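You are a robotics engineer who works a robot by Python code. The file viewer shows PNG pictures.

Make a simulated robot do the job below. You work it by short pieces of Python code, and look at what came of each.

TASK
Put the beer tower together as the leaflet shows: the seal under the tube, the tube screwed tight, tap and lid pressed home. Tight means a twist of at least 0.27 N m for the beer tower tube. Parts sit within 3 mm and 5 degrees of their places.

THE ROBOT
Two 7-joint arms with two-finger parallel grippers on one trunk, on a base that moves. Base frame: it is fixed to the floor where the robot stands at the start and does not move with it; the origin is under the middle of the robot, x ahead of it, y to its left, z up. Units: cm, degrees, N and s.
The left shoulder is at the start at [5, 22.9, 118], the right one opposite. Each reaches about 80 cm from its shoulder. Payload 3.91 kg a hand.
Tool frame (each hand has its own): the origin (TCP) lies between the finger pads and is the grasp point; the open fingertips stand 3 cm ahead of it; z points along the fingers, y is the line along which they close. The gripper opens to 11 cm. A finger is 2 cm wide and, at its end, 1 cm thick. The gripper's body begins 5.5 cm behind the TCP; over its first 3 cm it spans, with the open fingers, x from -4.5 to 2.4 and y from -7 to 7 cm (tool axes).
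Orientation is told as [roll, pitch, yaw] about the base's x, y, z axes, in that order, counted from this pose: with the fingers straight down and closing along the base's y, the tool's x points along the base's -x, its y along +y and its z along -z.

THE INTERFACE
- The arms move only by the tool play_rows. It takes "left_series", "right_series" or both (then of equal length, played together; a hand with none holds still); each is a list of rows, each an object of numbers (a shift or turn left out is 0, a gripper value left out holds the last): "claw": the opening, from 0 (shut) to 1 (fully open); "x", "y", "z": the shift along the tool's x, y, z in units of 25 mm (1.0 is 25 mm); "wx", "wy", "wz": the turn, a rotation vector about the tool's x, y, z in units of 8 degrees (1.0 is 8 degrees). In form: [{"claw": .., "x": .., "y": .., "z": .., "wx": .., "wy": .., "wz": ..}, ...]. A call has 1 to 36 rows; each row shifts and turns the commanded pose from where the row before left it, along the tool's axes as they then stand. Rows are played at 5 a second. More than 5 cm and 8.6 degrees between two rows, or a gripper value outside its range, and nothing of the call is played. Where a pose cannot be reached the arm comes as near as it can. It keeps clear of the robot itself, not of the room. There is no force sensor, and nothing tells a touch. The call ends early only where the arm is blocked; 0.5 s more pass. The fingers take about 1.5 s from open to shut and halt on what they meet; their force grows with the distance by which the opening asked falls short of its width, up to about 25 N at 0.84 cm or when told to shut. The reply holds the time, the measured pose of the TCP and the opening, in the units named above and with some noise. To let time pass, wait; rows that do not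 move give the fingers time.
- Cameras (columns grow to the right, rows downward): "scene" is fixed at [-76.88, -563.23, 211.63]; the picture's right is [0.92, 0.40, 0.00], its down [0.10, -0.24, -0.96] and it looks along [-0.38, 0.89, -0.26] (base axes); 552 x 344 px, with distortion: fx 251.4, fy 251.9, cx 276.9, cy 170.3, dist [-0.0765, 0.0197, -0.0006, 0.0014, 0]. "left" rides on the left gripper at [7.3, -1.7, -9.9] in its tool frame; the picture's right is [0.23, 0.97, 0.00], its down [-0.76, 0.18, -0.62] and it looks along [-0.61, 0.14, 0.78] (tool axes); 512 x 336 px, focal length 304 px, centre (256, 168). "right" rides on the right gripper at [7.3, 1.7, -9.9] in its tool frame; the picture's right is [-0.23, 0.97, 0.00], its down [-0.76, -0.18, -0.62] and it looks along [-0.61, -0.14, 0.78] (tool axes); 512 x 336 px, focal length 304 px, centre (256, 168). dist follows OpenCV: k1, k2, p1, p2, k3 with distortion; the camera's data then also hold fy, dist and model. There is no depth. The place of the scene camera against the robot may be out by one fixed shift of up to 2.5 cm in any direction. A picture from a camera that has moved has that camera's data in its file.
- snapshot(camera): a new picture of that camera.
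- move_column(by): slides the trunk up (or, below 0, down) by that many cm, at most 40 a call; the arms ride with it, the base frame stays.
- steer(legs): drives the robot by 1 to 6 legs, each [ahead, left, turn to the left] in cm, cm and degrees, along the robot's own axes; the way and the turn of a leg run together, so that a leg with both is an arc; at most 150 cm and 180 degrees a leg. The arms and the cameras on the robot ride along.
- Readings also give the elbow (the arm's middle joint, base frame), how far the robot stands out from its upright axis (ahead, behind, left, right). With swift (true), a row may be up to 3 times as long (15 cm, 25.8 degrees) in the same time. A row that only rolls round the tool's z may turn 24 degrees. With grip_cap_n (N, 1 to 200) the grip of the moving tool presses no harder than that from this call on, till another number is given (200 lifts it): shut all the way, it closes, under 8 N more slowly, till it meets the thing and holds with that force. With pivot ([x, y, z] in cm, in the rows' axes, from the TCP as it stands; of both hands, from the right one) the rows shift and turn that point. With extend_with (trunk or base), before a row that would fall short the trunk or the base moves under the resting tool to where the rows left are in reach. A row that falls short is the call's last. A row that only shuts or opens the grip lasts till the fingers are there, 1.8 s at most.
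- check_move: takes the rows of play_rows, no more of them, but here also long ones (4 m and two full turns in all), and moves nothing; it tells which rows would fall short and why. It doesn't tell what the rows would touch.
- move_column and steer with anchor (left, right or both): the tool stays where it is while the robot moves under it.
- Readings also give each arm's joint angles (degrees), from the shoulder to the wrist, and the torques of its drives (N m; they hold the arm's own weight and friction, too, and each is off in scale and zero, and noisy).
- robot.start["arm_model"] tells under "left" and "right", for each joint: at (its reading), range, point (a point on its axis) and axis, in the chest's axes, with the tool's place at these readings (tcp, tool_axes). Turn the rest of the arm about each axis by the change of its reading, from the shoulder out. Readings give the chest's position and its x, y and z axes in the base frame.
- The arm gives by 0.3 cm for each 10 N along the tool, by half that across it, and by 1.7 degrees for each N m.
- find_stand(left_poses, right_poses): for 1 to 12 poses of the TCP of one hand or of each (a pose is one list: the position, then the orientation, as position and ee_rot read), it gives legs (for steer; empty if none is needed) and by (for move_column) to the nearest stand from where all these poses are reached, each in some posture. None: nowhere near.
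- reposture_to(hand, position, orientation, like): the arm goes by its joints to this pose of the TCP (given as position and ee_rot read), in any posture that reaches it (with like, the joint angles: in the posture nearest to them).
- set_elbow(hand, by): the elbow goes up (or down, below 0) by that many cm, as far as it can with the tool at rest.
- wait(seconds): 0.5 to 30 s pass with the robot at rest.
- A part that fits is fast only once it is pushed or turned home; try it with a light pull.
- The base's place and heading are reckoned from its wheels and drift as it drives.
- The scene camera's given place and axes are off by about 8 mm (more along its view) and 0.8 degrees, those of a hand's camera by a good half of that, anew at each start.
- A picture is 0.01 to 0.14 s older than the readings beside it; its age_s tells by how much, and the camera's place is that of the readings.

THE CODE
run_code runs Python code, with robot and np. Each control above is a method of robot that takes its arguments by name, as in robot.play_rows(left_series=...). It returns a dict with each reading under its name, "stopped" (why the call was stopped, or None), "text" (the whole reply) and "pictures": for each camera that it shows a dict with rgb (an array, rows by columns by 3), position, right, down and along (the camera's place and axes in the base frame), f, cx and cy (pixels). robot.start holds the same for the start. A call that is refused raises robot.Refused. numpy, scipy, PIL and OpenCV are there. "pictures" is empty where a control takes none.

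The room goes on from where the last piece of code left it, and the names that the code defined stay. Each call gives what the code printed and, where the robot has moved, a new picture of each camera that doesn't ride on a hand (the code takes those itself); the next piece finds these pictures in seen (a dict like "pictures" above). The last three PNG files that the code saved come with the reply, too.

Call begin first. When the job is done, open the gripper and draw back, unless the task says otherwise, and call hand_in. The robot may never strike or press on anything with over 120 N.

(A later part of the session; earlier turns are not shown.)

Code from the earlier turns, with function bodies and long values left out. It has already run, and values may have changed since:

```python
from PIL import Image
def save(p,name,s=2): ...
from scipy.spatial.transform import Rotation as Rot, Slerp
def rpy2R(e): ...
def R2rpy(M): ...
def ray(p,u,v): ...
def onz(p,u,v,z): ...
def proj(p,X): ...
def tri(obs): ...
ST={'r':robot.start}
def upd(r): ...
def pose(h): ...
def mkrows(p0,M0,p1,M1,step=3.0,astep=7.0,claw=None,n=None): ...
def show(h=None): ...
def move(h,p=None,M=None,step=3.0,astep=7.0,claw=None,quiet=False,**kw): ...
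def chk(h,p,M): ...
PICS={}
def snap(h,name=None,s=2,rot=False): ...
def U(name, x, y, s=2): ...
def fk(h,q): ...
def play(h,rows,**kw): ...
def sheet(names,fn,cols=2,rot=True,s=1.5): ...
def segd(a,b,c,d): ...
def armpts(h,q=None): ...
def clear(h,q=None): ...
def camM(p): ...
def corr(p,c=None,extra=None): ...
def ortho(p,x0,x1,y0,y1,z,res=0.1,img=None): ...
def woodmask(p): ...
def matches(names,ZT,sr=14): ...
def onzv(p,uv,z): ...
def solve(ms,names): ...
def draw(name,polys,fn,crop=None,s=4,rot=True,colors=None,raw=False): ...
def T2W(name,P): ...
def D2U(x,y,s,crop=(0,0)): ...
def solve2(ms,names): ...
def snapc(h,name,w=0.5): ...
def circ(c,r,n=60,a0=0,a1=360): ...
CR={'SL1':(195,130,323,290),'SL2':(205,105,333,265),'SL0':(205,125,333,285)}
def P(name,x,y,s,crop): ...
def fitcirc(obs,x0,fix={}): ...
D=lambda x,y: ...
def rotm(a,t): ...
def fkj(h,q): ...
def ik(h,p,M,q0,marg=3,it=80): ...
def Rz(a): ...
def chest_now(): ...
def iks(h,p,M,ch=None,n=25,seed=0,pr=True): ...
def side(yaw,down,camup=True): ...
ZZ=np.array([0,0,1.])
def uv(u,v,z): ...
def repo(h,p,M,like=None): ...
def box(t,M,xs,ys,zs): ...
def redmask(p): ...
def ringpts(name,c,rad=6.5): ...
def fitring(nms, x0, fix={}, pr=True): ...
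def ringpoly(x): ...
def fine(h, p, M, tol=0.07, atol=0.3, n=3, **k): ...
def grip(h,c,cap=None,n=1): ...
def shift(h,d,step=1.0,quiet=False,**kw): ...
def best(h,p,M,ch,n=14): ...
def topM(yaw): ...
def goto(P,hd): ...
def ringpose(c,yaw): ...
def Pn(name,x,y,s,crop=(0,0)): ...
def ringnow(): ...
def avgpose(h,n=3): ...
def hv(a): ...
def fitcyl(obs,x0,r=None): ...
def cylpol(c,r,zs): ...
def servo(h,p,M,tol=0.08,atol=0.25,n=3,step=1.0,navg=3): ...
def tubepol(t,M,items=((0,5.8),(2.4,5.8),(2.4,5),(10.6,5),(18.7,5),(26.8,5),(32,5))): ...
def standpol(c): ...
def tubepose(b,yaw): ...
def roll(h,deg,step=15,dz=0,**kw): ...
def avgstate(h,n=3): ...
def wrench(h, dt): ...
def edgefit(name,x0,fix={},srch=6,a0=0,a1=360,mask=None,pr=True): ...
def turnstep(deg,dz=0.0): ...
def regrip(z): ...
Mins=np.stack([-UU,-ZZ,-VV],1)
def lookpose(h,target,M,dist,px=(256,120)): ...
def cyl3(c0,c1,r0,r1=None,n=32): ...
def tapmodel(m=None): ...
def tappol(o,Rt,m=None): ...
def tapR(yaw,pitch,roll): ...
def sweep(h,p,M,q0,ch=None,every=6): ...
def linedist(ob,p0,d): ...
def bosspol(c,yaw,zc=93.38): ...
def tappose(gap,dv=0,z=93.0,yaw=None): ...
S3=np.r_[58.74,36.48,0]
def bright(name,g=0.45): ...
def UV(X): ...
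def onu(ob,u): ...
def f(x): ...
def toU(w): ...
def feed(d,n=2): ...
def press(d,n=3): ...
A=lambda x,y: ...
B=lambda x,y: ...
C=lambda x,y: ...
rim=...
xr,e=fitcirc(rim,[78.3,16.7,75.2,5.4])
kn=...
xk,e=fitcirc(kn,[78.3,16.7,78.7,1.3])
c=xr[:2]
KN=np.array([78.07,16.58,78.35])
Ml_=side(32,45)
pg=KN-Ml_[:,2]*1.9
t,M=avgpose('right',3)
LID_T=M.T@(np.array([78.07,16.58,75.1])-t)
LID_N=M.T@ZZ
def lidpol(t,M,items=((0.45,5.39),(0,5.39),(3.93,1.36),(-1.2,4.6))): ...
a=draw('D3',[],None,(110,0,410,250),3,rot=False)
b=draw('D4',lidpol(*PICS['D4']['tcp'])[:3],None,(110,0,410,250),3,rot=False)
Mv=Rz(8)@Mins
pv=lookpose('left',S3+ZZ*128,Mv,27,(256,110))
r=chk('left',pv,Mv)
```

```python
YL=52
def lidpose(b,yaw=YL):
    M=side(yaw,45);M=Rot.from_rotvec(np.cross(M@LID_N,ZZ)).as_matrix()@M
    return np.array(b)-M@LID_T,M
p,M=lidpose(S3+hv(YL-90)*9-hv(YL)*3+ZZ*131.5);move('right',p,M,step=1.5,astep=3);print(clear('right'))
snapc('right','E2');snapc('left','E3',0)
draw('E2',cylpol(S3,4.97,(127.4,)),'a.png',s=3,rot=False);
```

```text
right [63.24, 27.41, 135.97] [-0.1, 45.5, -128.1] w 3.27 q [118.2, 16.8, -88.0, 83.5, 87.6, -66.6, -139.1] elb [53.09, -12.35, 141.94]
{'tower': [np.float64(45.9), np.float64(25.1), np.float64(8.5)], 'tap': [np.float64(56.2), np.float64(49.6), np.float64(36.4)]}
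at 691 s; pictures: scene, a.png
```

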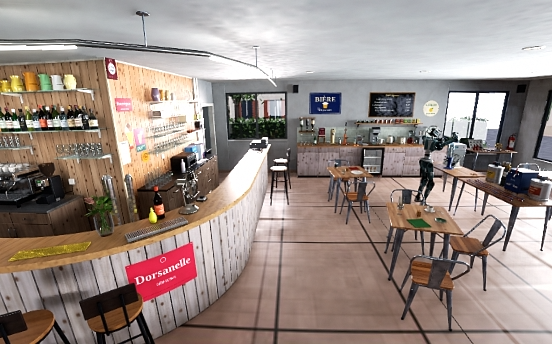

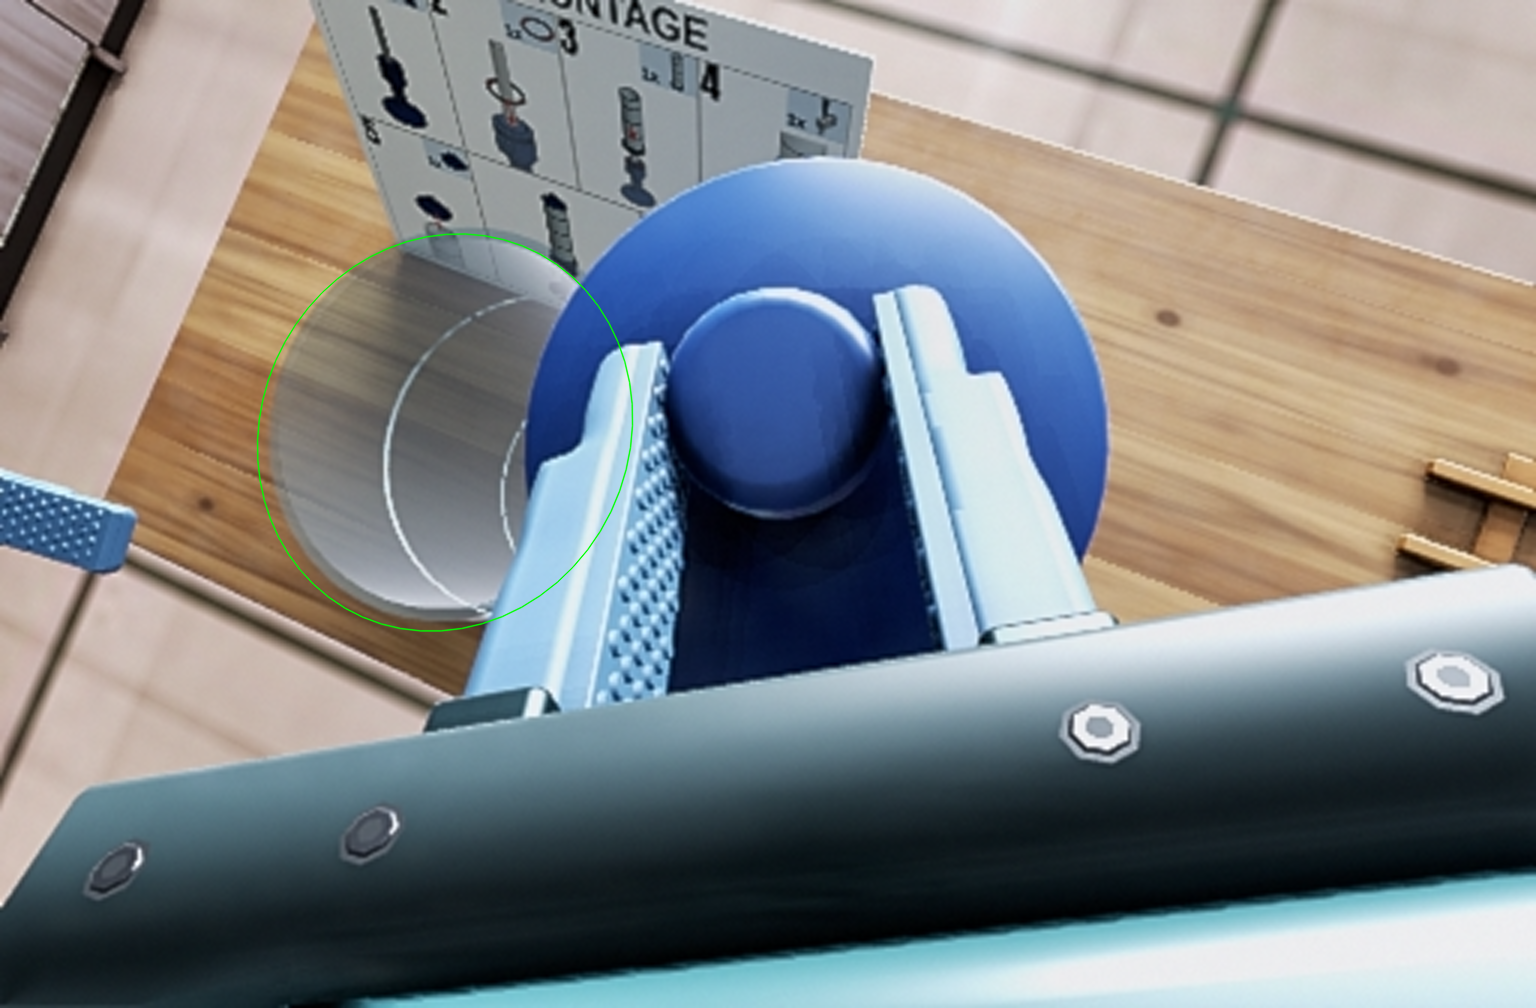

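```python
p,M=lidpose(S3-hv(YL)*6.5+ZZ*131.5);move('right',p,M,step=1.5,astep=3)
snapc('right','E4')
a=draw('E2',[],None,(75,60,225,220),5,rot=False);b=draw('E4',cylpol(S3,4.97,(127.4,)),None,(170,0,370,160),5,rot=False)
Image.fromarray(np.hstack([a,b])).save('a.png')
draw('E3',[],'b.png',(190,30,350,200),6,rot=False);
```

```text
right [53.7, 30.41, 136.01] [-0.4, 45.2, -128.3] w 3.27 q [123.3, 10.4, -86.8, 91.4, 86.8, -70.1, -123.5] elb [51.24, -9.51, 144.6]
at 693 s; pictures: scene, a.png, b.png
```

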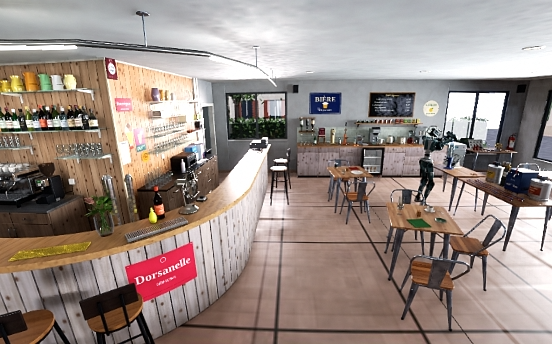

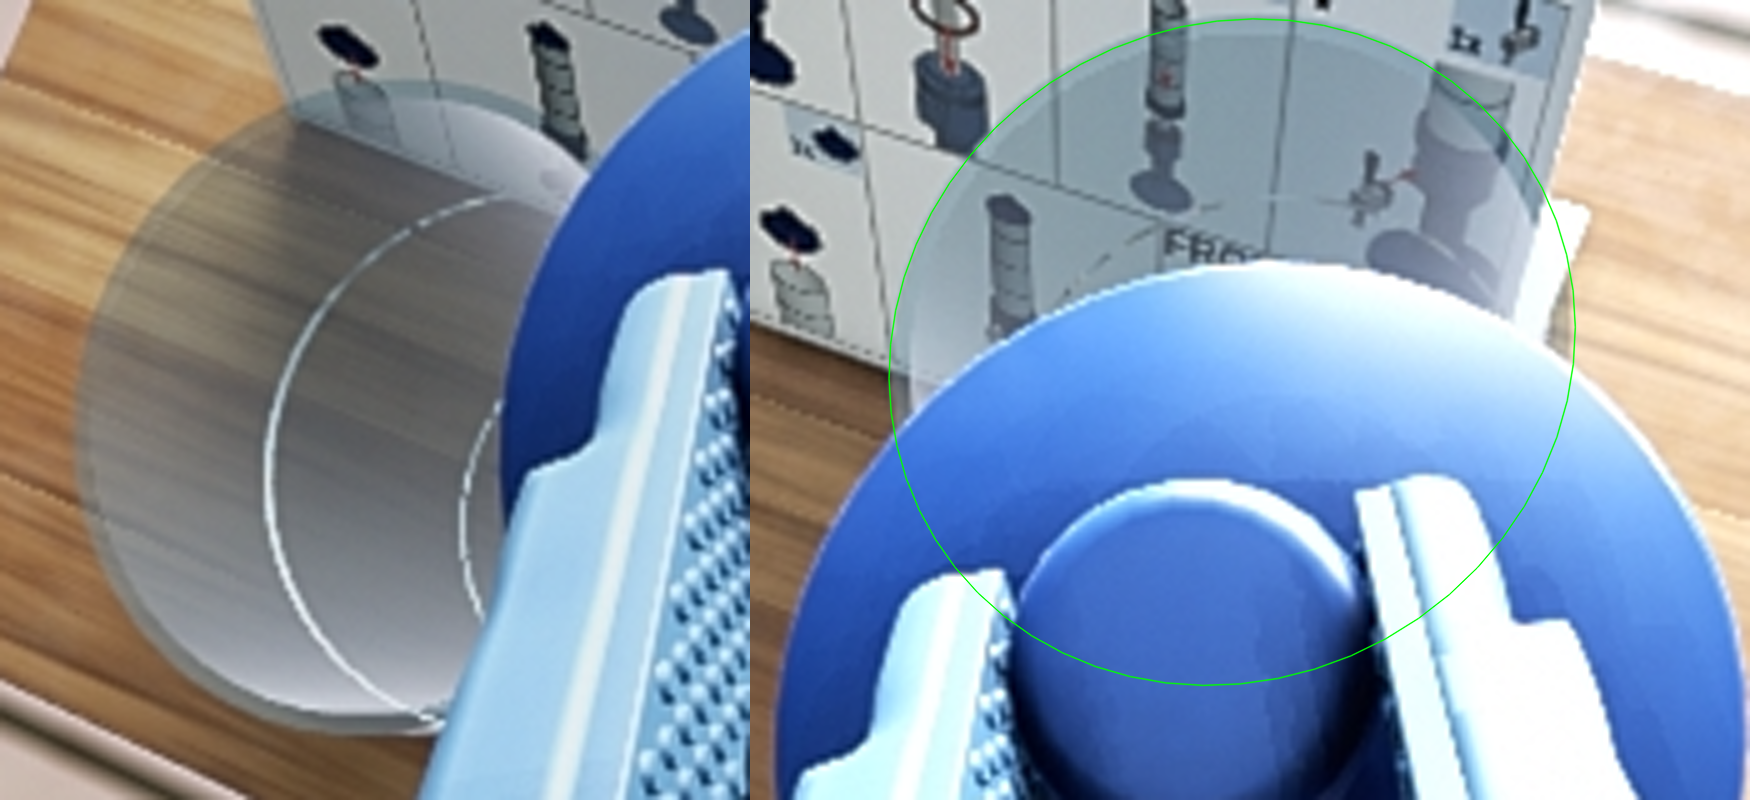

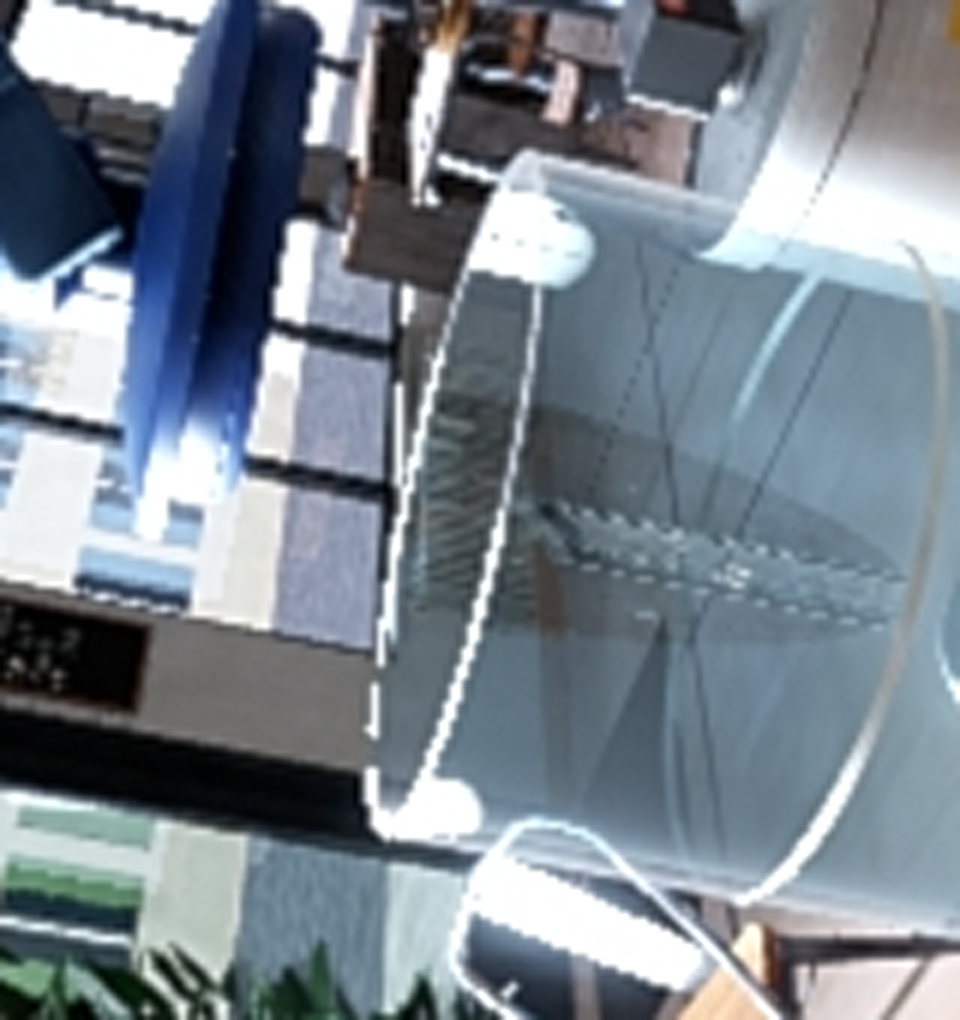

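```python
A=lambda x,y:Pn('E2',x,y,5,(75,60));B=lambda x,y:Pn('E4',x-750,y,5,(170,0));C=lambda x,y:Pn('E3',x,y,6,(190,30))
oa=[A(410,79),A(500,94),A(585,155),A(290,102),A(190,172),A(110,290),A(74,440),A(105,580),A(200,690),A(345,737)]
ob=[B(1260,15),B(1130,40),B(1000,120),B(915,250),B(892,400),B(1400,50),B(1500,128),B(1570,300)]
print(fitcirc(oa+ob,[58.8,36.5,127.4,4.97]));print(fitcirc(oa,[58.8,36.5,127.4,4.97],{2:127.5})[0],fitcirc(ob,[58.8,36.5,127.4,4.97],{2:127.5})[0])
oc=[C(540,290),C(515,470),C(475,640),C(425,780),C(465,280),C(420,440),C(385,620),C(372,760)]
xt,e=fitcirc(oa+ob+oc,[58.8,36.5,127.5,4.97]);print(xt,e)
RIM=xt[:3].copy()
p,M=lidpose(np.r_[RIM[:2],RIM[2]+2.2]);move('right',np.r_[p[:2],p[2]+1.5],M,step=1.2,astep=3);move('right',p,M,step=0.8);servo('right',p,M,n=2)
snapc('right','E5',0);snapc('left','E6',0)
draw('E6',lidpol(*avgpose('right',2))+cylpol(RIM,4.97,(RIM[2],)),'b.png',(200,35,340,195),6,rot=False);
```

```text
(array([ 58.91,  36.73, 126.82,   5.06]), array([ 0.02,  0.04, -0.12,  0.03, -0.07, -0.13, -0.04,  0.02,  0.03,
        0.02,  0.06,  0.04,  0.06,  0.02,  0.03,  0.02, -0.  , -0.02]))
[ 59.05  36.32 127.5    4.89] [ 58.77  36.5  127.5    4.9 ]
[ 58.96  36.49 127.59   4.82] [ 0.06  0.14  0.06 -0.02 -0.18 -0.28 -0.19 -0.09  0.01  0.11 -0.11 -0.09
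  0.03  0.1   0.21 -0.17 -0.16 -0.07 -0.02  0.13  0.14  0.05 -0.16  0.02
  0.24  0.25]
right [58.09, 35.55, 135.87] [-0.2, 45.5, -128.1] w 3.27 q [120.0, 1.6, -88.2, 73.4, 86.7, -67.2, -133.4] elb [50.34, -4.56, 143.01]
right [58.38, 35.48, 134.39] [-0.2, 45.5, -128.1] w 3.27 q [118.7, 2.2, -89.1, 75.6, 84.9, -66.1, -131.7] elb [51.14, -4.79, 142.36]
right err [0.07 0.02 0.05] [-0.04 -0.06  0.04] q [118.5, 2.4, -89.2, 75.9, 84.8, -66.0, -131.5]
at 703 s; pictures: scene, b.png
```

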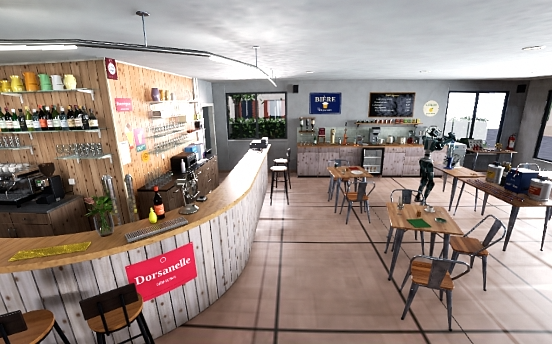

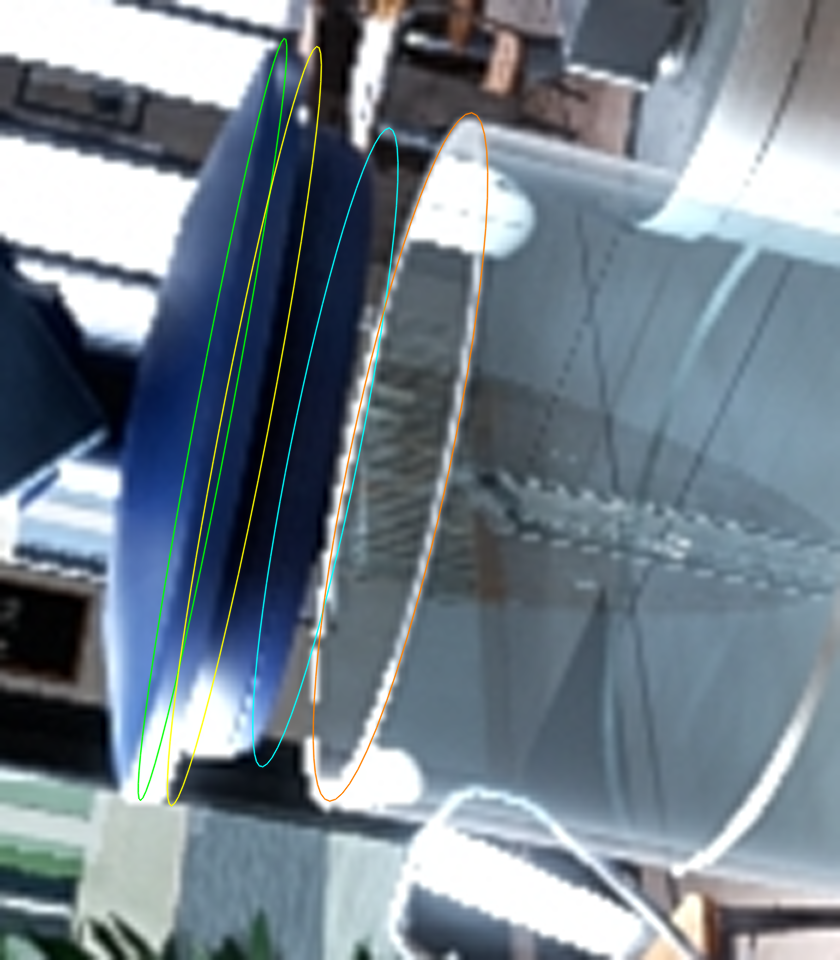

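```python
shift('right',-hv(-38)*0.13-ZZ*0.8,0.3,quiet=True)
t,M,tqL=avgstate('right',4);print(t+M@LID_T)
def down(d,n=2):
    shift('right',-ZZ*d,0.1,quiet=True);t,M,tq=avgstate('right',n);w=wrench('right',tq-tqL);print(t+M@LID_T,(M@LID_N)[:2]*57.3,'W',w,ST['r']['right_grip_width']);return w
for i in range(14):
    w=down(0.15)
    if w[2]<-6 or np.abs(w[:2]).max()>4.5: break
snapc('right','E7',0);snapc('left','E8',0)
draw('E8',[],'b.png',(200,35,340,195),6,rot=False);draw('E7',lidpol(*PICS['E7']['tcp'])[:3],'a.png',(110,0,410,250),3,rot=False);
```

```text
[ 58.87  36.59 128.82]
[ 58.87  36.47 128.68] [-0.06  0.04] W [-0.31 -1.37 -0.41  0.18 -0.07  0.05] 3.27
[ 58.83  36.64 128.61] [-0.06  0.04] W [-0.74  0.63 -0.22 -0.08 -0.12 -0.15] 3.27
[ 58.81  36.64 128.49] [-0.05  0.17] W [-0.5  -1.29 -0.22  0.19 -0.1   0.  ] 3.27
[ 58.95  36.42 128.4 ] [-0.12 -0.04] W [-0.01  0.1   0.35 -0.11  0.03 -0.02] 3.27
[ 58.98  36.41 128.22] [-0.06  0.04] W [-0.52 -1.87 -1.22  0.33 -0.16  0.1 ] 3.27
[ 58.85  36.56 128.21] [-0.06  0.04] W [-0.53 -0.59 -0.42  0.07 -0.09 -0.02] 3.27
[ 58.89  36.6  128.01] [-0.06  0.04] W [-0.43  1.26  0.4  -0.2  -0.02 -0.18] 3.27
[ 58.82  36.44 127.75] [-0.06  0.04] W [-0.3  -1.04 -0.25  0.11 -0.06  0.03] 3.27
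[ 58.88  36.56 127.54] [-0.06  0.04] W [-0.62 -1.76 -0.31  0.22 -0.09  0.03] 3.27
[ 58.89  36.52 127.4 ] [-0.06  0.04] W [-0.02  0.23  0.27 -0.13  0.02 -0.02] 3.27
[ 58.84  36.54 127.2 ] [-0.12 -0.04] W [-0.62 -1.29 -0.35  0.05 -0.08  0.03] 3.27
[ 58.84  36.53 127.19] [-0.09 -0.06] W [-1.59 -2.67 -3.69  0.24 -0.2   0.04] 3.27
[ 58.86  36.55 127.2 ] [-0.31 -0.39] W [-1.63 -2.96 -5.6   0.27 -0.16 -0.07] 3.27
[ 58.86  36.56 127.2 ] [-0.49 -0.51] W [-2.41 -3.81 -9.37  0.37 -0.24 -0.04] 3.27
at 729 s; pictures: scene, b.png, a.png
```

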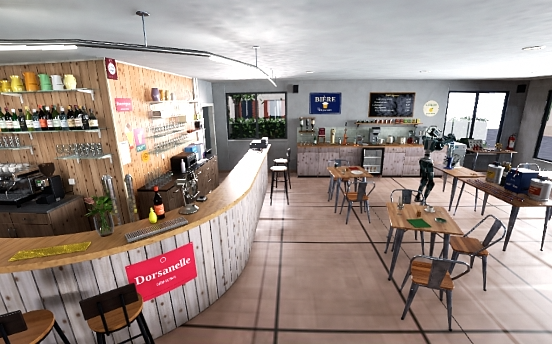

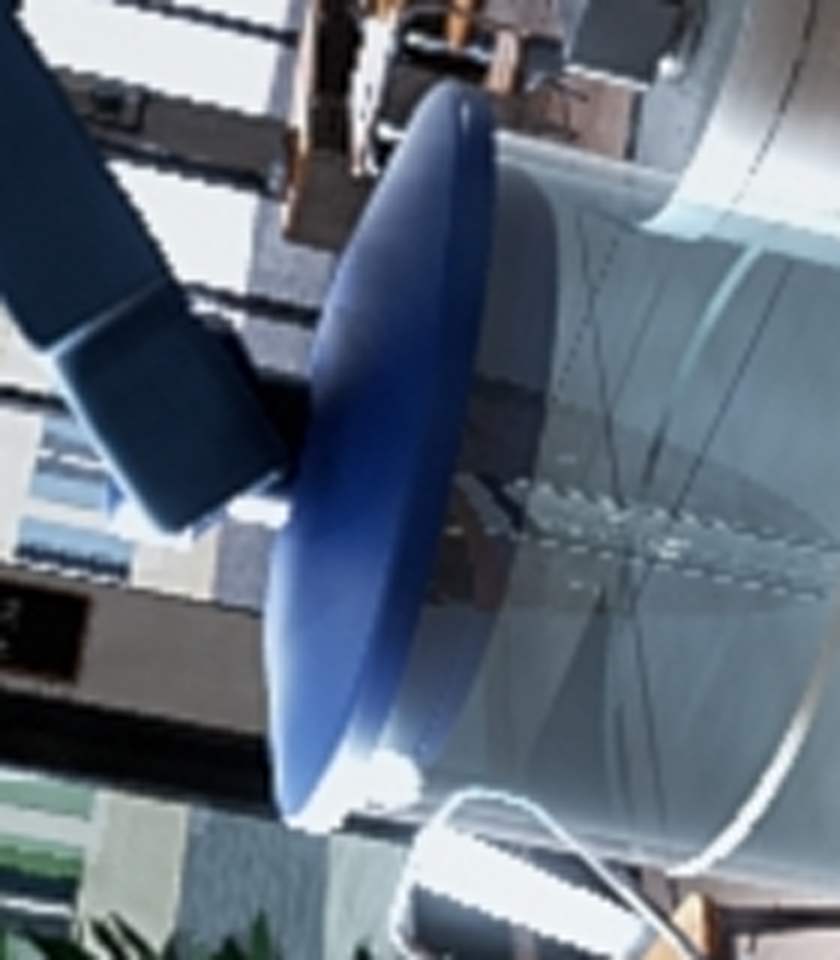

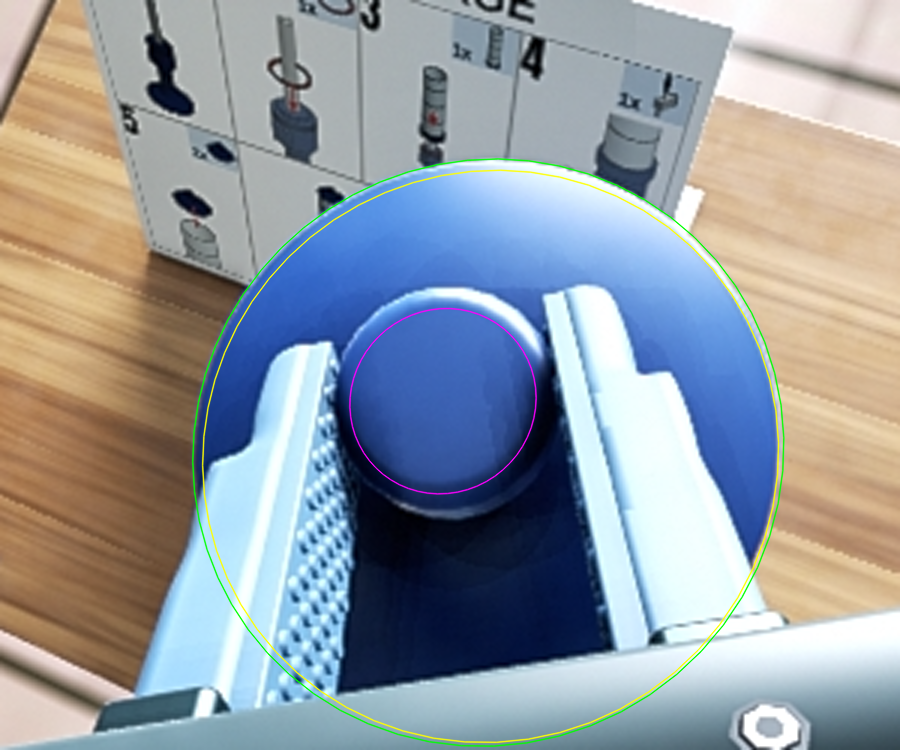

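```python
def push(d,w,n=2):
    lat=-np.r_[w[:2],0]*0.02;lat*=min(1,0.1/max(1e-6,np.linalg.norm(lat)))
    shift('right',-ZZ*d+lat,0.1,quiet=True);t,M,tq=avgstate('right',n);w=wrench('right',tq-tqL);print(t+M@LID_T,(M@LID_N)[:2]*57.3,'W',w,ST['r']['right_grip_width']);return w
w=push(0,w)
for i in range(12):
    w=push(0.12,w)
    if w[2]<-24 or np.linalg.norm(w[:2])>6: break
snapc('right','E9',0);snapc('left','E10',0)
a=draw('E8',[],None,(200,35,340,195),5,rot=False);b=draw('E10',[],None,(200,35,340,195),5,rot=False)
Image.fromarray(np.hstack([a,b])).save('b.png');draw('E9',lidpol(*PICS['E9']['tcp'])[:3],'a.png',(110,0,410,250),3,rot=False);
```

```text
[ 58.87  36.56 127.2 ] [-0.49 -0.51] W [ 0.39  0.7  -7.4  -0.31  0.03 -0.16] 3.27
[ 58.86  36.56 127.2 ] [-0.49 -0.51] W [-0.45 -1.46 -9.54  0.05 -0.09 -0.1 ] 3.27
[ 58.86  36.56 127.19] [-0.43 -0.55] W [ -1.11   0.42 -11.36   0.04  -0.15  -0.16] 3.27
[ 58.86  36.58 127.19] [-0.5  -0.75] W [ -0.11   0.57 -12.26   0.08  -0.14  -0.07] 3.27
[ 58.87  36.58 127.19] [-0.62 -0.85] W [ -1.89  -1.19 -14.67   0.28  -0.23  -0.14] 3.27
[ 58.95  36.6  127.2 ] [-0.87 -1.1 ] W [ -3.56  -1.49 -17.81   0.11  -0.26  -0.24] 3.27
[ 58.96  36.62 127.2 ] [-0.94 -1.3 ] W [ -2.52  -0.29 -18.6   -0.06  -0.18  -0.22] 3.27
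[ 58.96  36.62 127.2 ] [-0.94 -1.3 ] W [ -1.69  -0.18 -21.52   0.05  -0.24  -0.2 ] 3.27
[ 58.84  36.65 127.32] [-1.01 -1.5 ] W [ -1.71  -1.27 -22.57  -0.17  -0.25  -0.33] 3.27
[ 58.84  36.66 127.31] [-1.01 -1.5 ] W [ -0.53   1.27 -23.38  -0.23  -0.14  -0.22] 3.27
[ 59.05  36.69 127.32] [-1.07 -1.58] W [ -0.51   1.65 -24.28  -0.19  -0.2   -0.31] 3.27
at 746 s; pictures: scene, b.png, a.png
```

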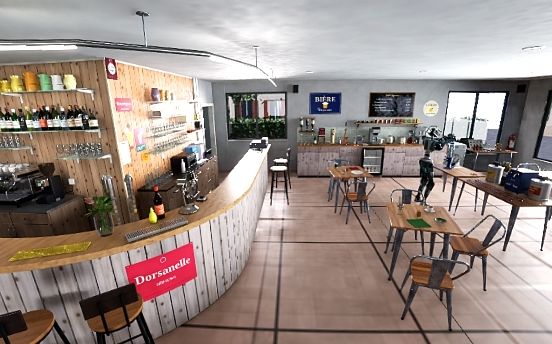

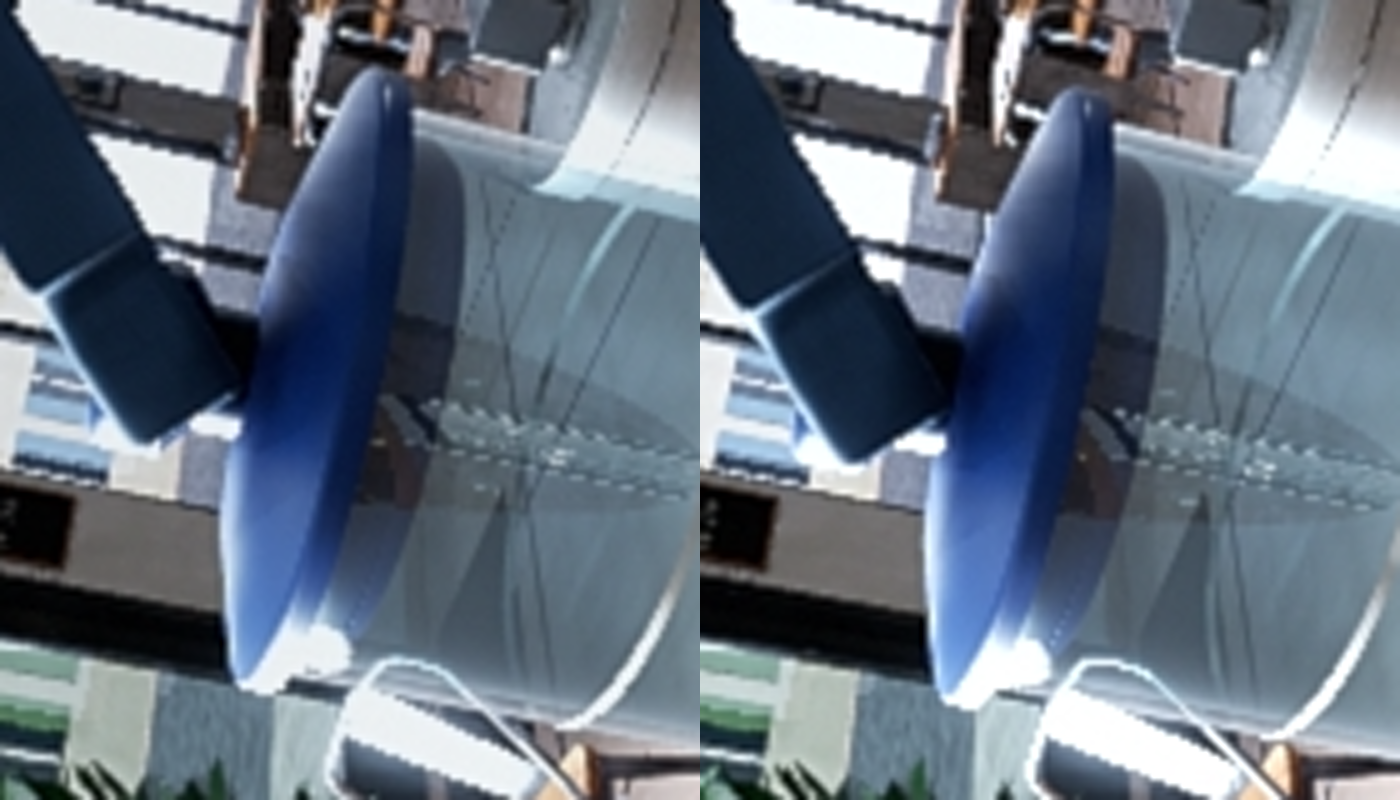

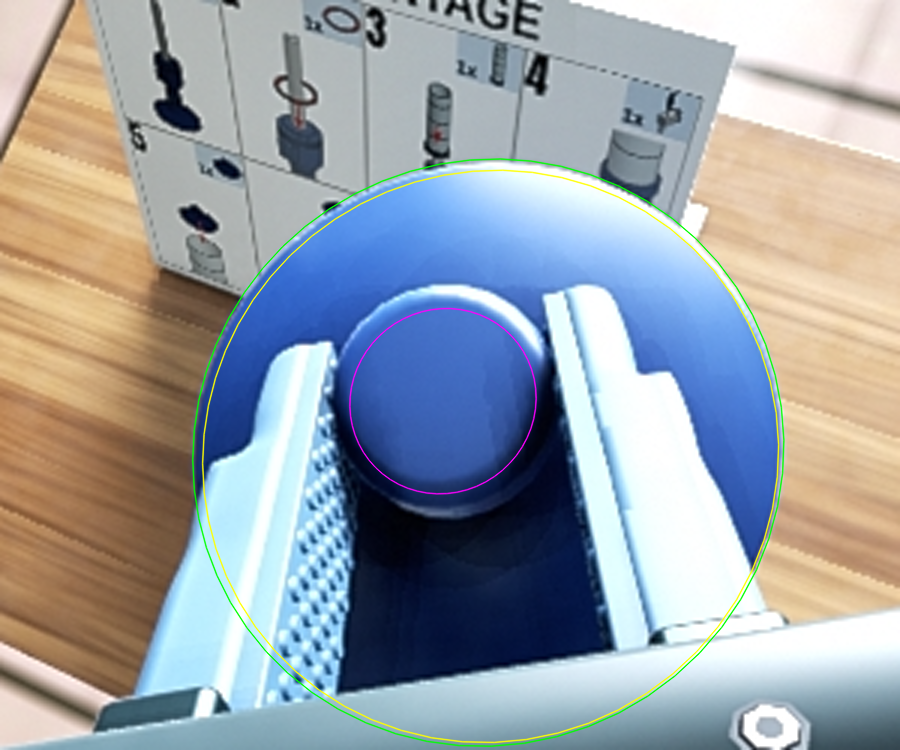

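```python
for i in range(16):
    w=push(-0.2 if w[2]<-6 else -0.12,w)
    t,M=pose('right')
    if w[2]>3.5 or (t+M@LID_T)[2]>127.6: break
snapc('left','E11',0)
a=draw('E10',[],None,(200,35,340,195),5,rot=False);b=draw('E11',[],None,(200,35,340,195),5,rot=False)
Image.fromarray(np.hstack([a,b])).save('b.png')
```

```text
[ 59.04  36.69 127.31] [-0.95 -1.54] W [ -0.04   0.11 -21.91  -0.29  -0.17  -0.27] 3.27
[ 59.03  36.67 127.32] [-0.77 -1.31] W [  1.29   0.05 -18.53  -0.51  -0.08  -0.3 ] 3.27
[ 59.02  36.67 127.31] [-0.64 -1.15] W [ -0.36  -0.33 -15.76  -0.25  -0.1   -0.24] 3.27
[ 59.02  36.66 127.31] [-0.46 -0.91] W [  2.22   2.7  -12.82  -0.42  -0.01  -0.26] 3.27
[ 59.01  36.65 127.31] [-0.33 -0.76] W [  0.79   1.8  -10.27  -0.45  -0.11  -0.29] 3.27
[ 59.    36.64 127.31] [-0.11 -0.48] W [ 1.31  1.95 -6.29 -0.25 -0.21 -0.24] 3.27
[ 58.99  36.63 127.32] [-0.02 -0.37] W [ 1.97 -0.18 -2.77 -0.46 -0.01 -0.18] 3.27
[ 59.    36.61 127.31] [ 0.02 -0.2 ] W [ 2.18  1.55  0.15 -0.23 -0.06 -0.16] 3.27
[ 58.97  36.6  127.21] [ 0.17 -0.07] W [ 3.42  1.65  3.6  -0.43  0.04 -0.1 ] 3.27
at 761 s; pictures: scene, b.png
```

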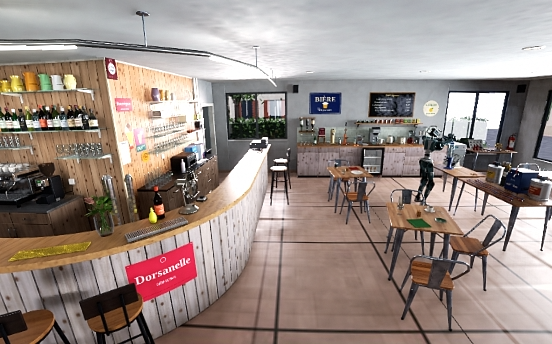

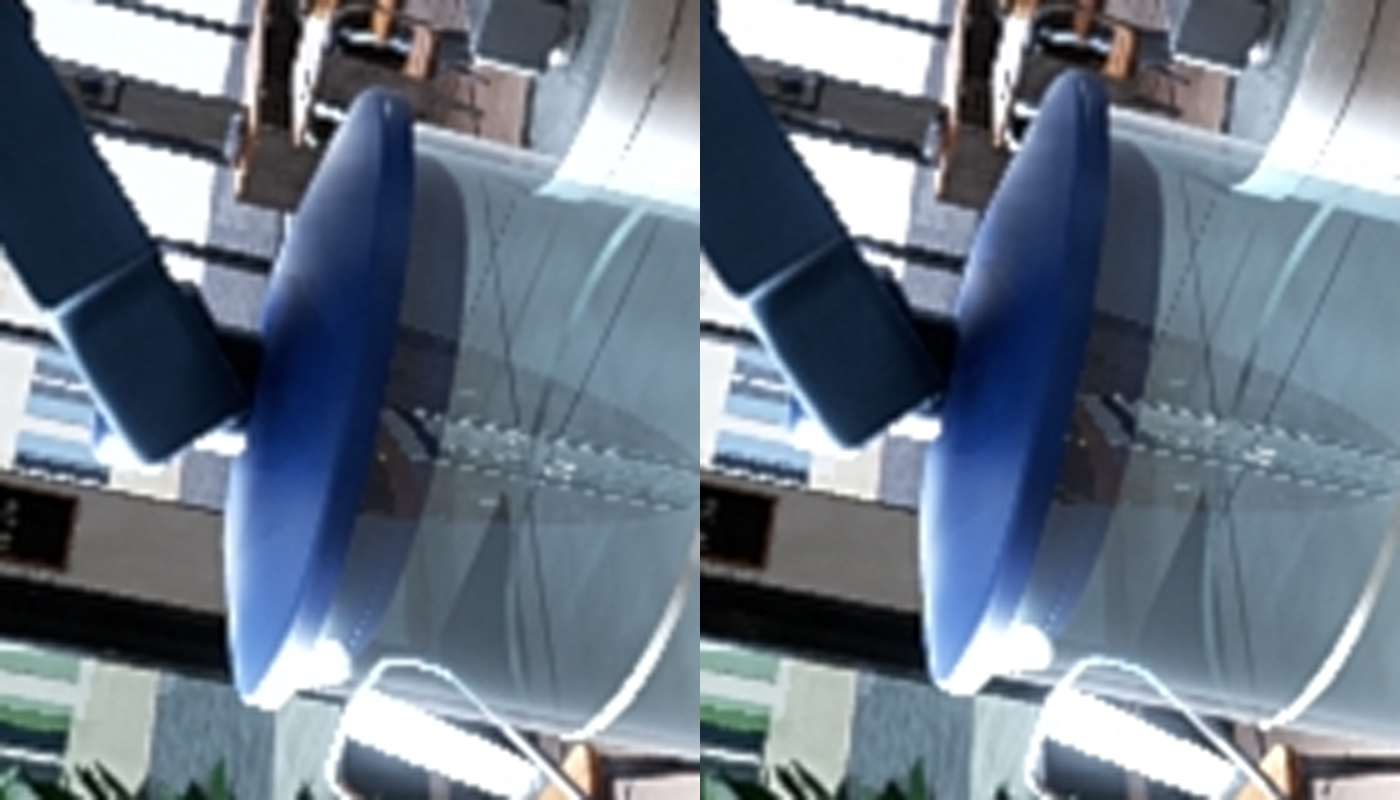

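```python
for i in range(2):
    w=push(-0.12,w,3)
    if w[2]>7: break
snapc('left','E12',0)
a=draw('E8',[],None,(200,35,340,195),5,rot=False);b=draw('E12',[],None,(200,35,340,195),5,rot=False)
Image.fromarray(np.hstack([a,b])).save('b.png')
```

```text
[ 58.96  36.6  127.21] [ 0.17 -0.01] W [ 1.24 -0.65  8.76 -0.19 -0.03 -0.06] 3.27
at 763 s; pictures: scene, b.png
```

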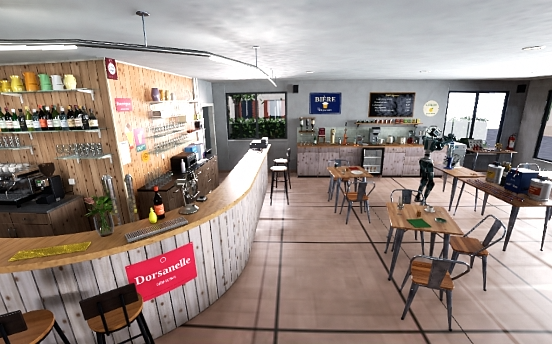

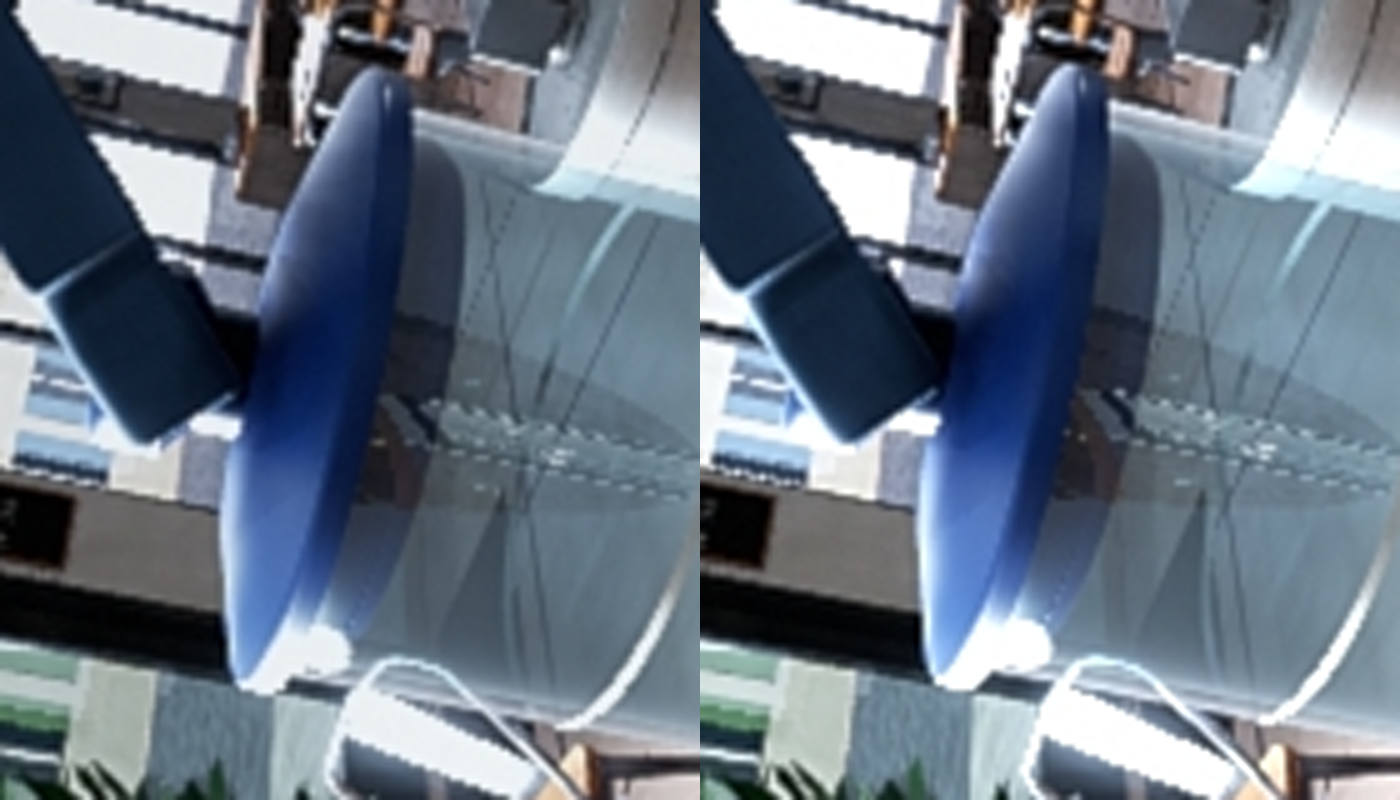

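```python
for i in range(10):
    w=push(0.2,w)
    if w[2]<-12: break
for i in range(6):
    w=push(-0.18,w)
    if w[2]>-3: break
grip('right',0.55)
t,M=pose('right');shift('right',-M[:,2]*3+ZZ*1.5,0.8)
grip('right',1.0)
snapc('left','E13');snapc('right','E14',0)
shift('right',-hv(YL)*6+ZZ*2,1.5)
move('right',uv(58,-20,128),side(40,25),step=2);print(clear('right'))
snapc('left','E15')
draw('E15',[],'a.png',s=3,rot=False);
```

```text
[ 58.86  36.45 127.3 ] [-0.19 -0.24] W [-0.73 -0.73 -0.04  0.03 -0.06 -0.03] 3.27
[ 58.85  36.52 127.1 ] [-0.13 -0.28] W [-1.61 -1.71 -3.2   0.06 -0.16 -0.04] 3.27
[ 58.86  36.54 127.09] [-0.26 -0.56] W [-2.15 -3.88 -9.05  0.38 -0.37 -0.03] 3.27
[ 58.86  36.55 127.09] [-0.33 -0.7 ] W [  0.07   1.14 -11.34   0.02  -0.2   -0.08] 3.27
[ 58.86  36.56 127.09] [-0.46 -0.91] W [ -0.87  -0.34 -14.33   0.09  -0.25  -0.09] 3.27
[ 58.87  36.54 127.09] [-0.5  -0.75] W [ -1.18  -1.5  -11.43  -0.03  -0.22  -0.17] 3.27
[ 58.86  36.54 127.09] [-0.26 -0.56] W [ 1.2   2.08 -7.1  -0.4  -0.01 -0.18] 3.27
[ 58.88  36.55 127.09] [-0.19 -0.36] W [-0.11  2.12 -4.45 -0.41 -0.08 -0.28] 3.27
[ 58.87  36.55 127.09] [-0.13 -0.28] W [ 0.97  1.49 -2.69 -0.32  0.   -0.17] 3.27
right width 6.06
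right [56.84, 33.91, 135.3] [-0.5, 45.7, -128.3] w 6.06 q [120.8, 5.2, -88.8, 80.9, 86.0, -66.9, -129.0] elb [50.85, -6.4, 143.39]
right width 11.01
right [53.23, 29.01, 137.32] [-0.4, 45.7, -128.3] w 11.01 q [125.2, 12.6, -86.4, 93.7, 88.3, -70.4, -123.2] elb [51.03, -10.86, 144.79]
right [61.46, 1.21, 128.06] [0.4, 65.0, -139.4] w 11.01 q [115.5, 75.1, -95.2, 140.3, 56.7, -55.3, -119.9] elb [44.15, -39.48, 131.61]
{'tower': [np.float64(55.5), np.float64(43.1), np.float64(29.9)], 'tap': [np.float64(57.5), np.float64(53.6), np.float64(41.6)]}
at 788 s; pictures: scene, a.png
```

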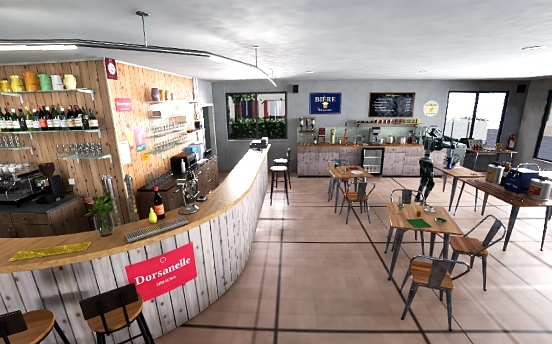

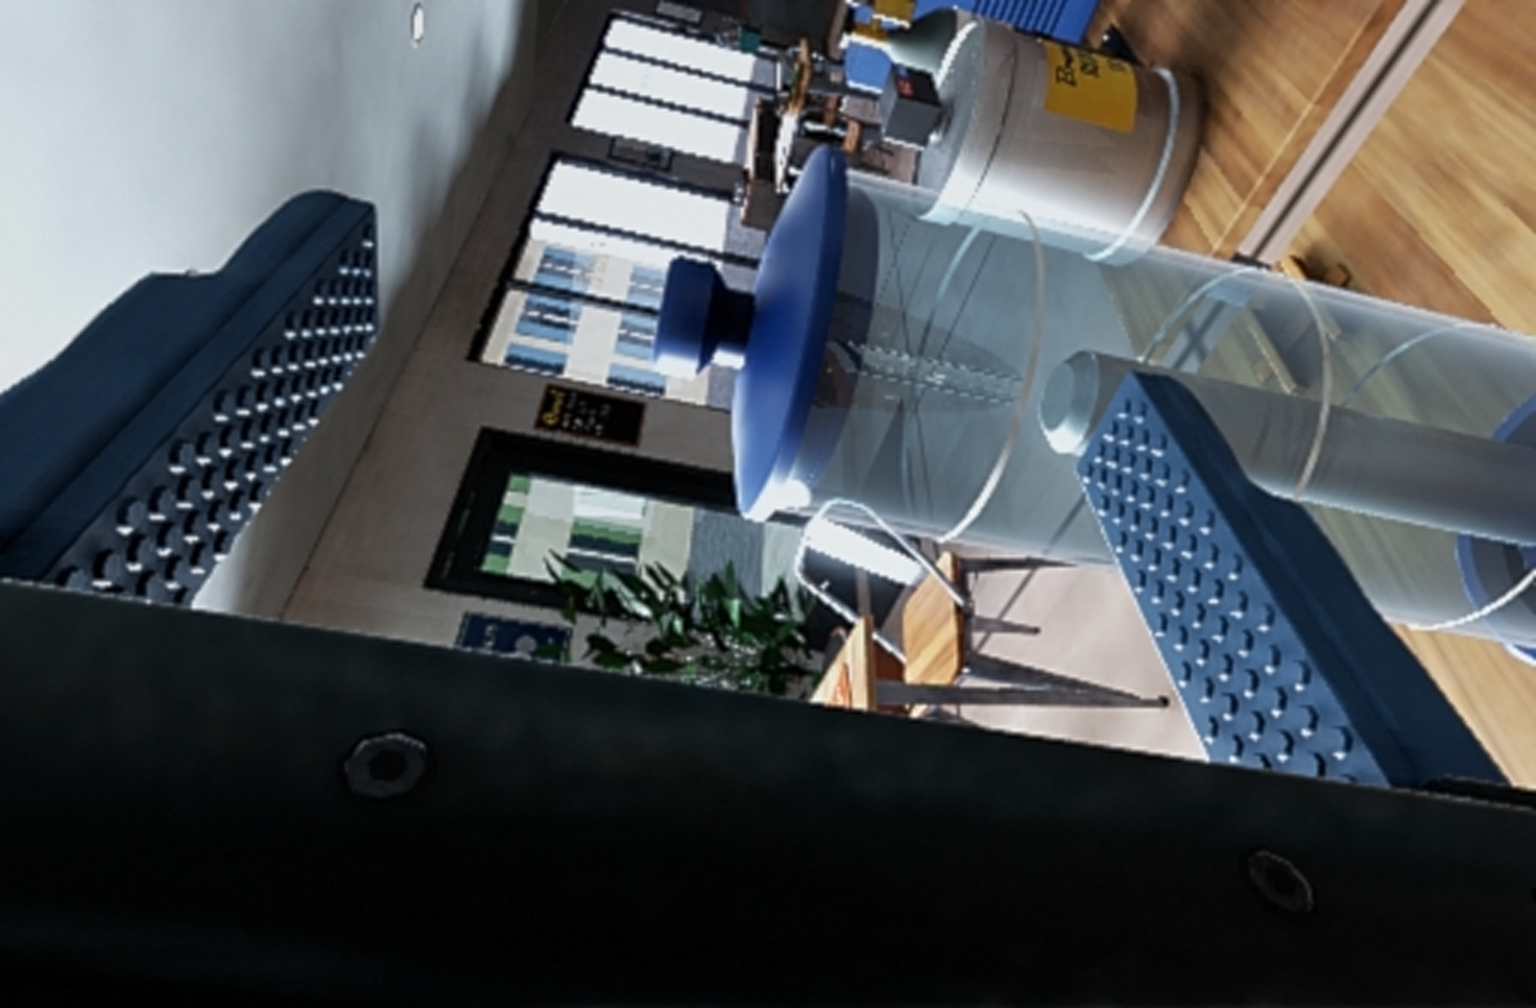

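```python
move('left',uv(47,32,126),None,step=2)
t6,M6=PICS['A6']['tcp']
for p,M in [(uv(62,-14,112),side(60,15)),(uv(62,-10,98),side(80,0)),(t6,M6)]:
    r=chk('right',p,M)
    if 'every row' not in r['text']: break
    move('right',p,M,step=2,astep=5);print(clear('right'))
snapc('right','F0');print(PICS['F0']['tcp'][0],t6)
a=draw(bright('A6',0.6),[],None,(170,0,400,190),4,rot=False);b=draw(bright('F0',0.6),[],None,(170,0,400,190),4,rot=False)
Image.fromarray(np.hstack([a,b])).save('a.png')
```

```text
!! ['left hand out of reach, approached as far as the arm can: row 3 (row 3: joint 3, 7 at its end (1 is at the shoulder); short by 1.9 cm and 0.0 degrees)']
left [43.48, 46.74, 128.73] [-90.1, -0.1, 27.7] w 10.99 q [137.9, 80.0, -142.4, 98.6, 9.2, 67.6, 173.5] elb [5.08, 58.48, 131.76]
every row is in reach
right [62.8, 8.03, 111.97] [-0.2, 75.0, -120.3] w 11.01 q [73.6, 67.4, -95.0, 127.1, -7.1, -21.4, -95.2] elb [47.46, -36.7, 123.96]
{'tower': [np.float64(55.4), np.float64(38.9), np.float64(23.0)], 'tap': [np.float64(57.5), np.float64(41.8), np.float64(28.1)]}
every row is in reach
right [61.89, 11.91, 97.98] [127.6, 89.8, 27.4] w 11.01 q [12.0, 35.5, -33.7, 93.1, -44.4, 31.4, -101.0] elb [38.1, -28.22, 102.69]
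{'tower': [np.float64(55.5), np.float64(37.7), np.float64(19.2)], 'tap': [np.float64(56.6), np.float64(38.4), np.float64(22.0)]}
every row is in reach
right [56.33, 22.91, 94.17] [-125.2, 89.8, 155.1] w 11.01 q [24.8, 20.0, -45.8, 73.5, -48.7, 47.6, -103.8] elb [41.56, -18.67, 100.99]
{'tower': [np.float64(52.3), np.float64(26.7), np.float64(8.2)], 'tap': [np.float64(49.9), np.float64(28.2), np.float64(9.8)]}
[56.36 22.89 94.3 ] [56.45 23.09 94.23]
at 796 s; pictures: scene, a.png
```

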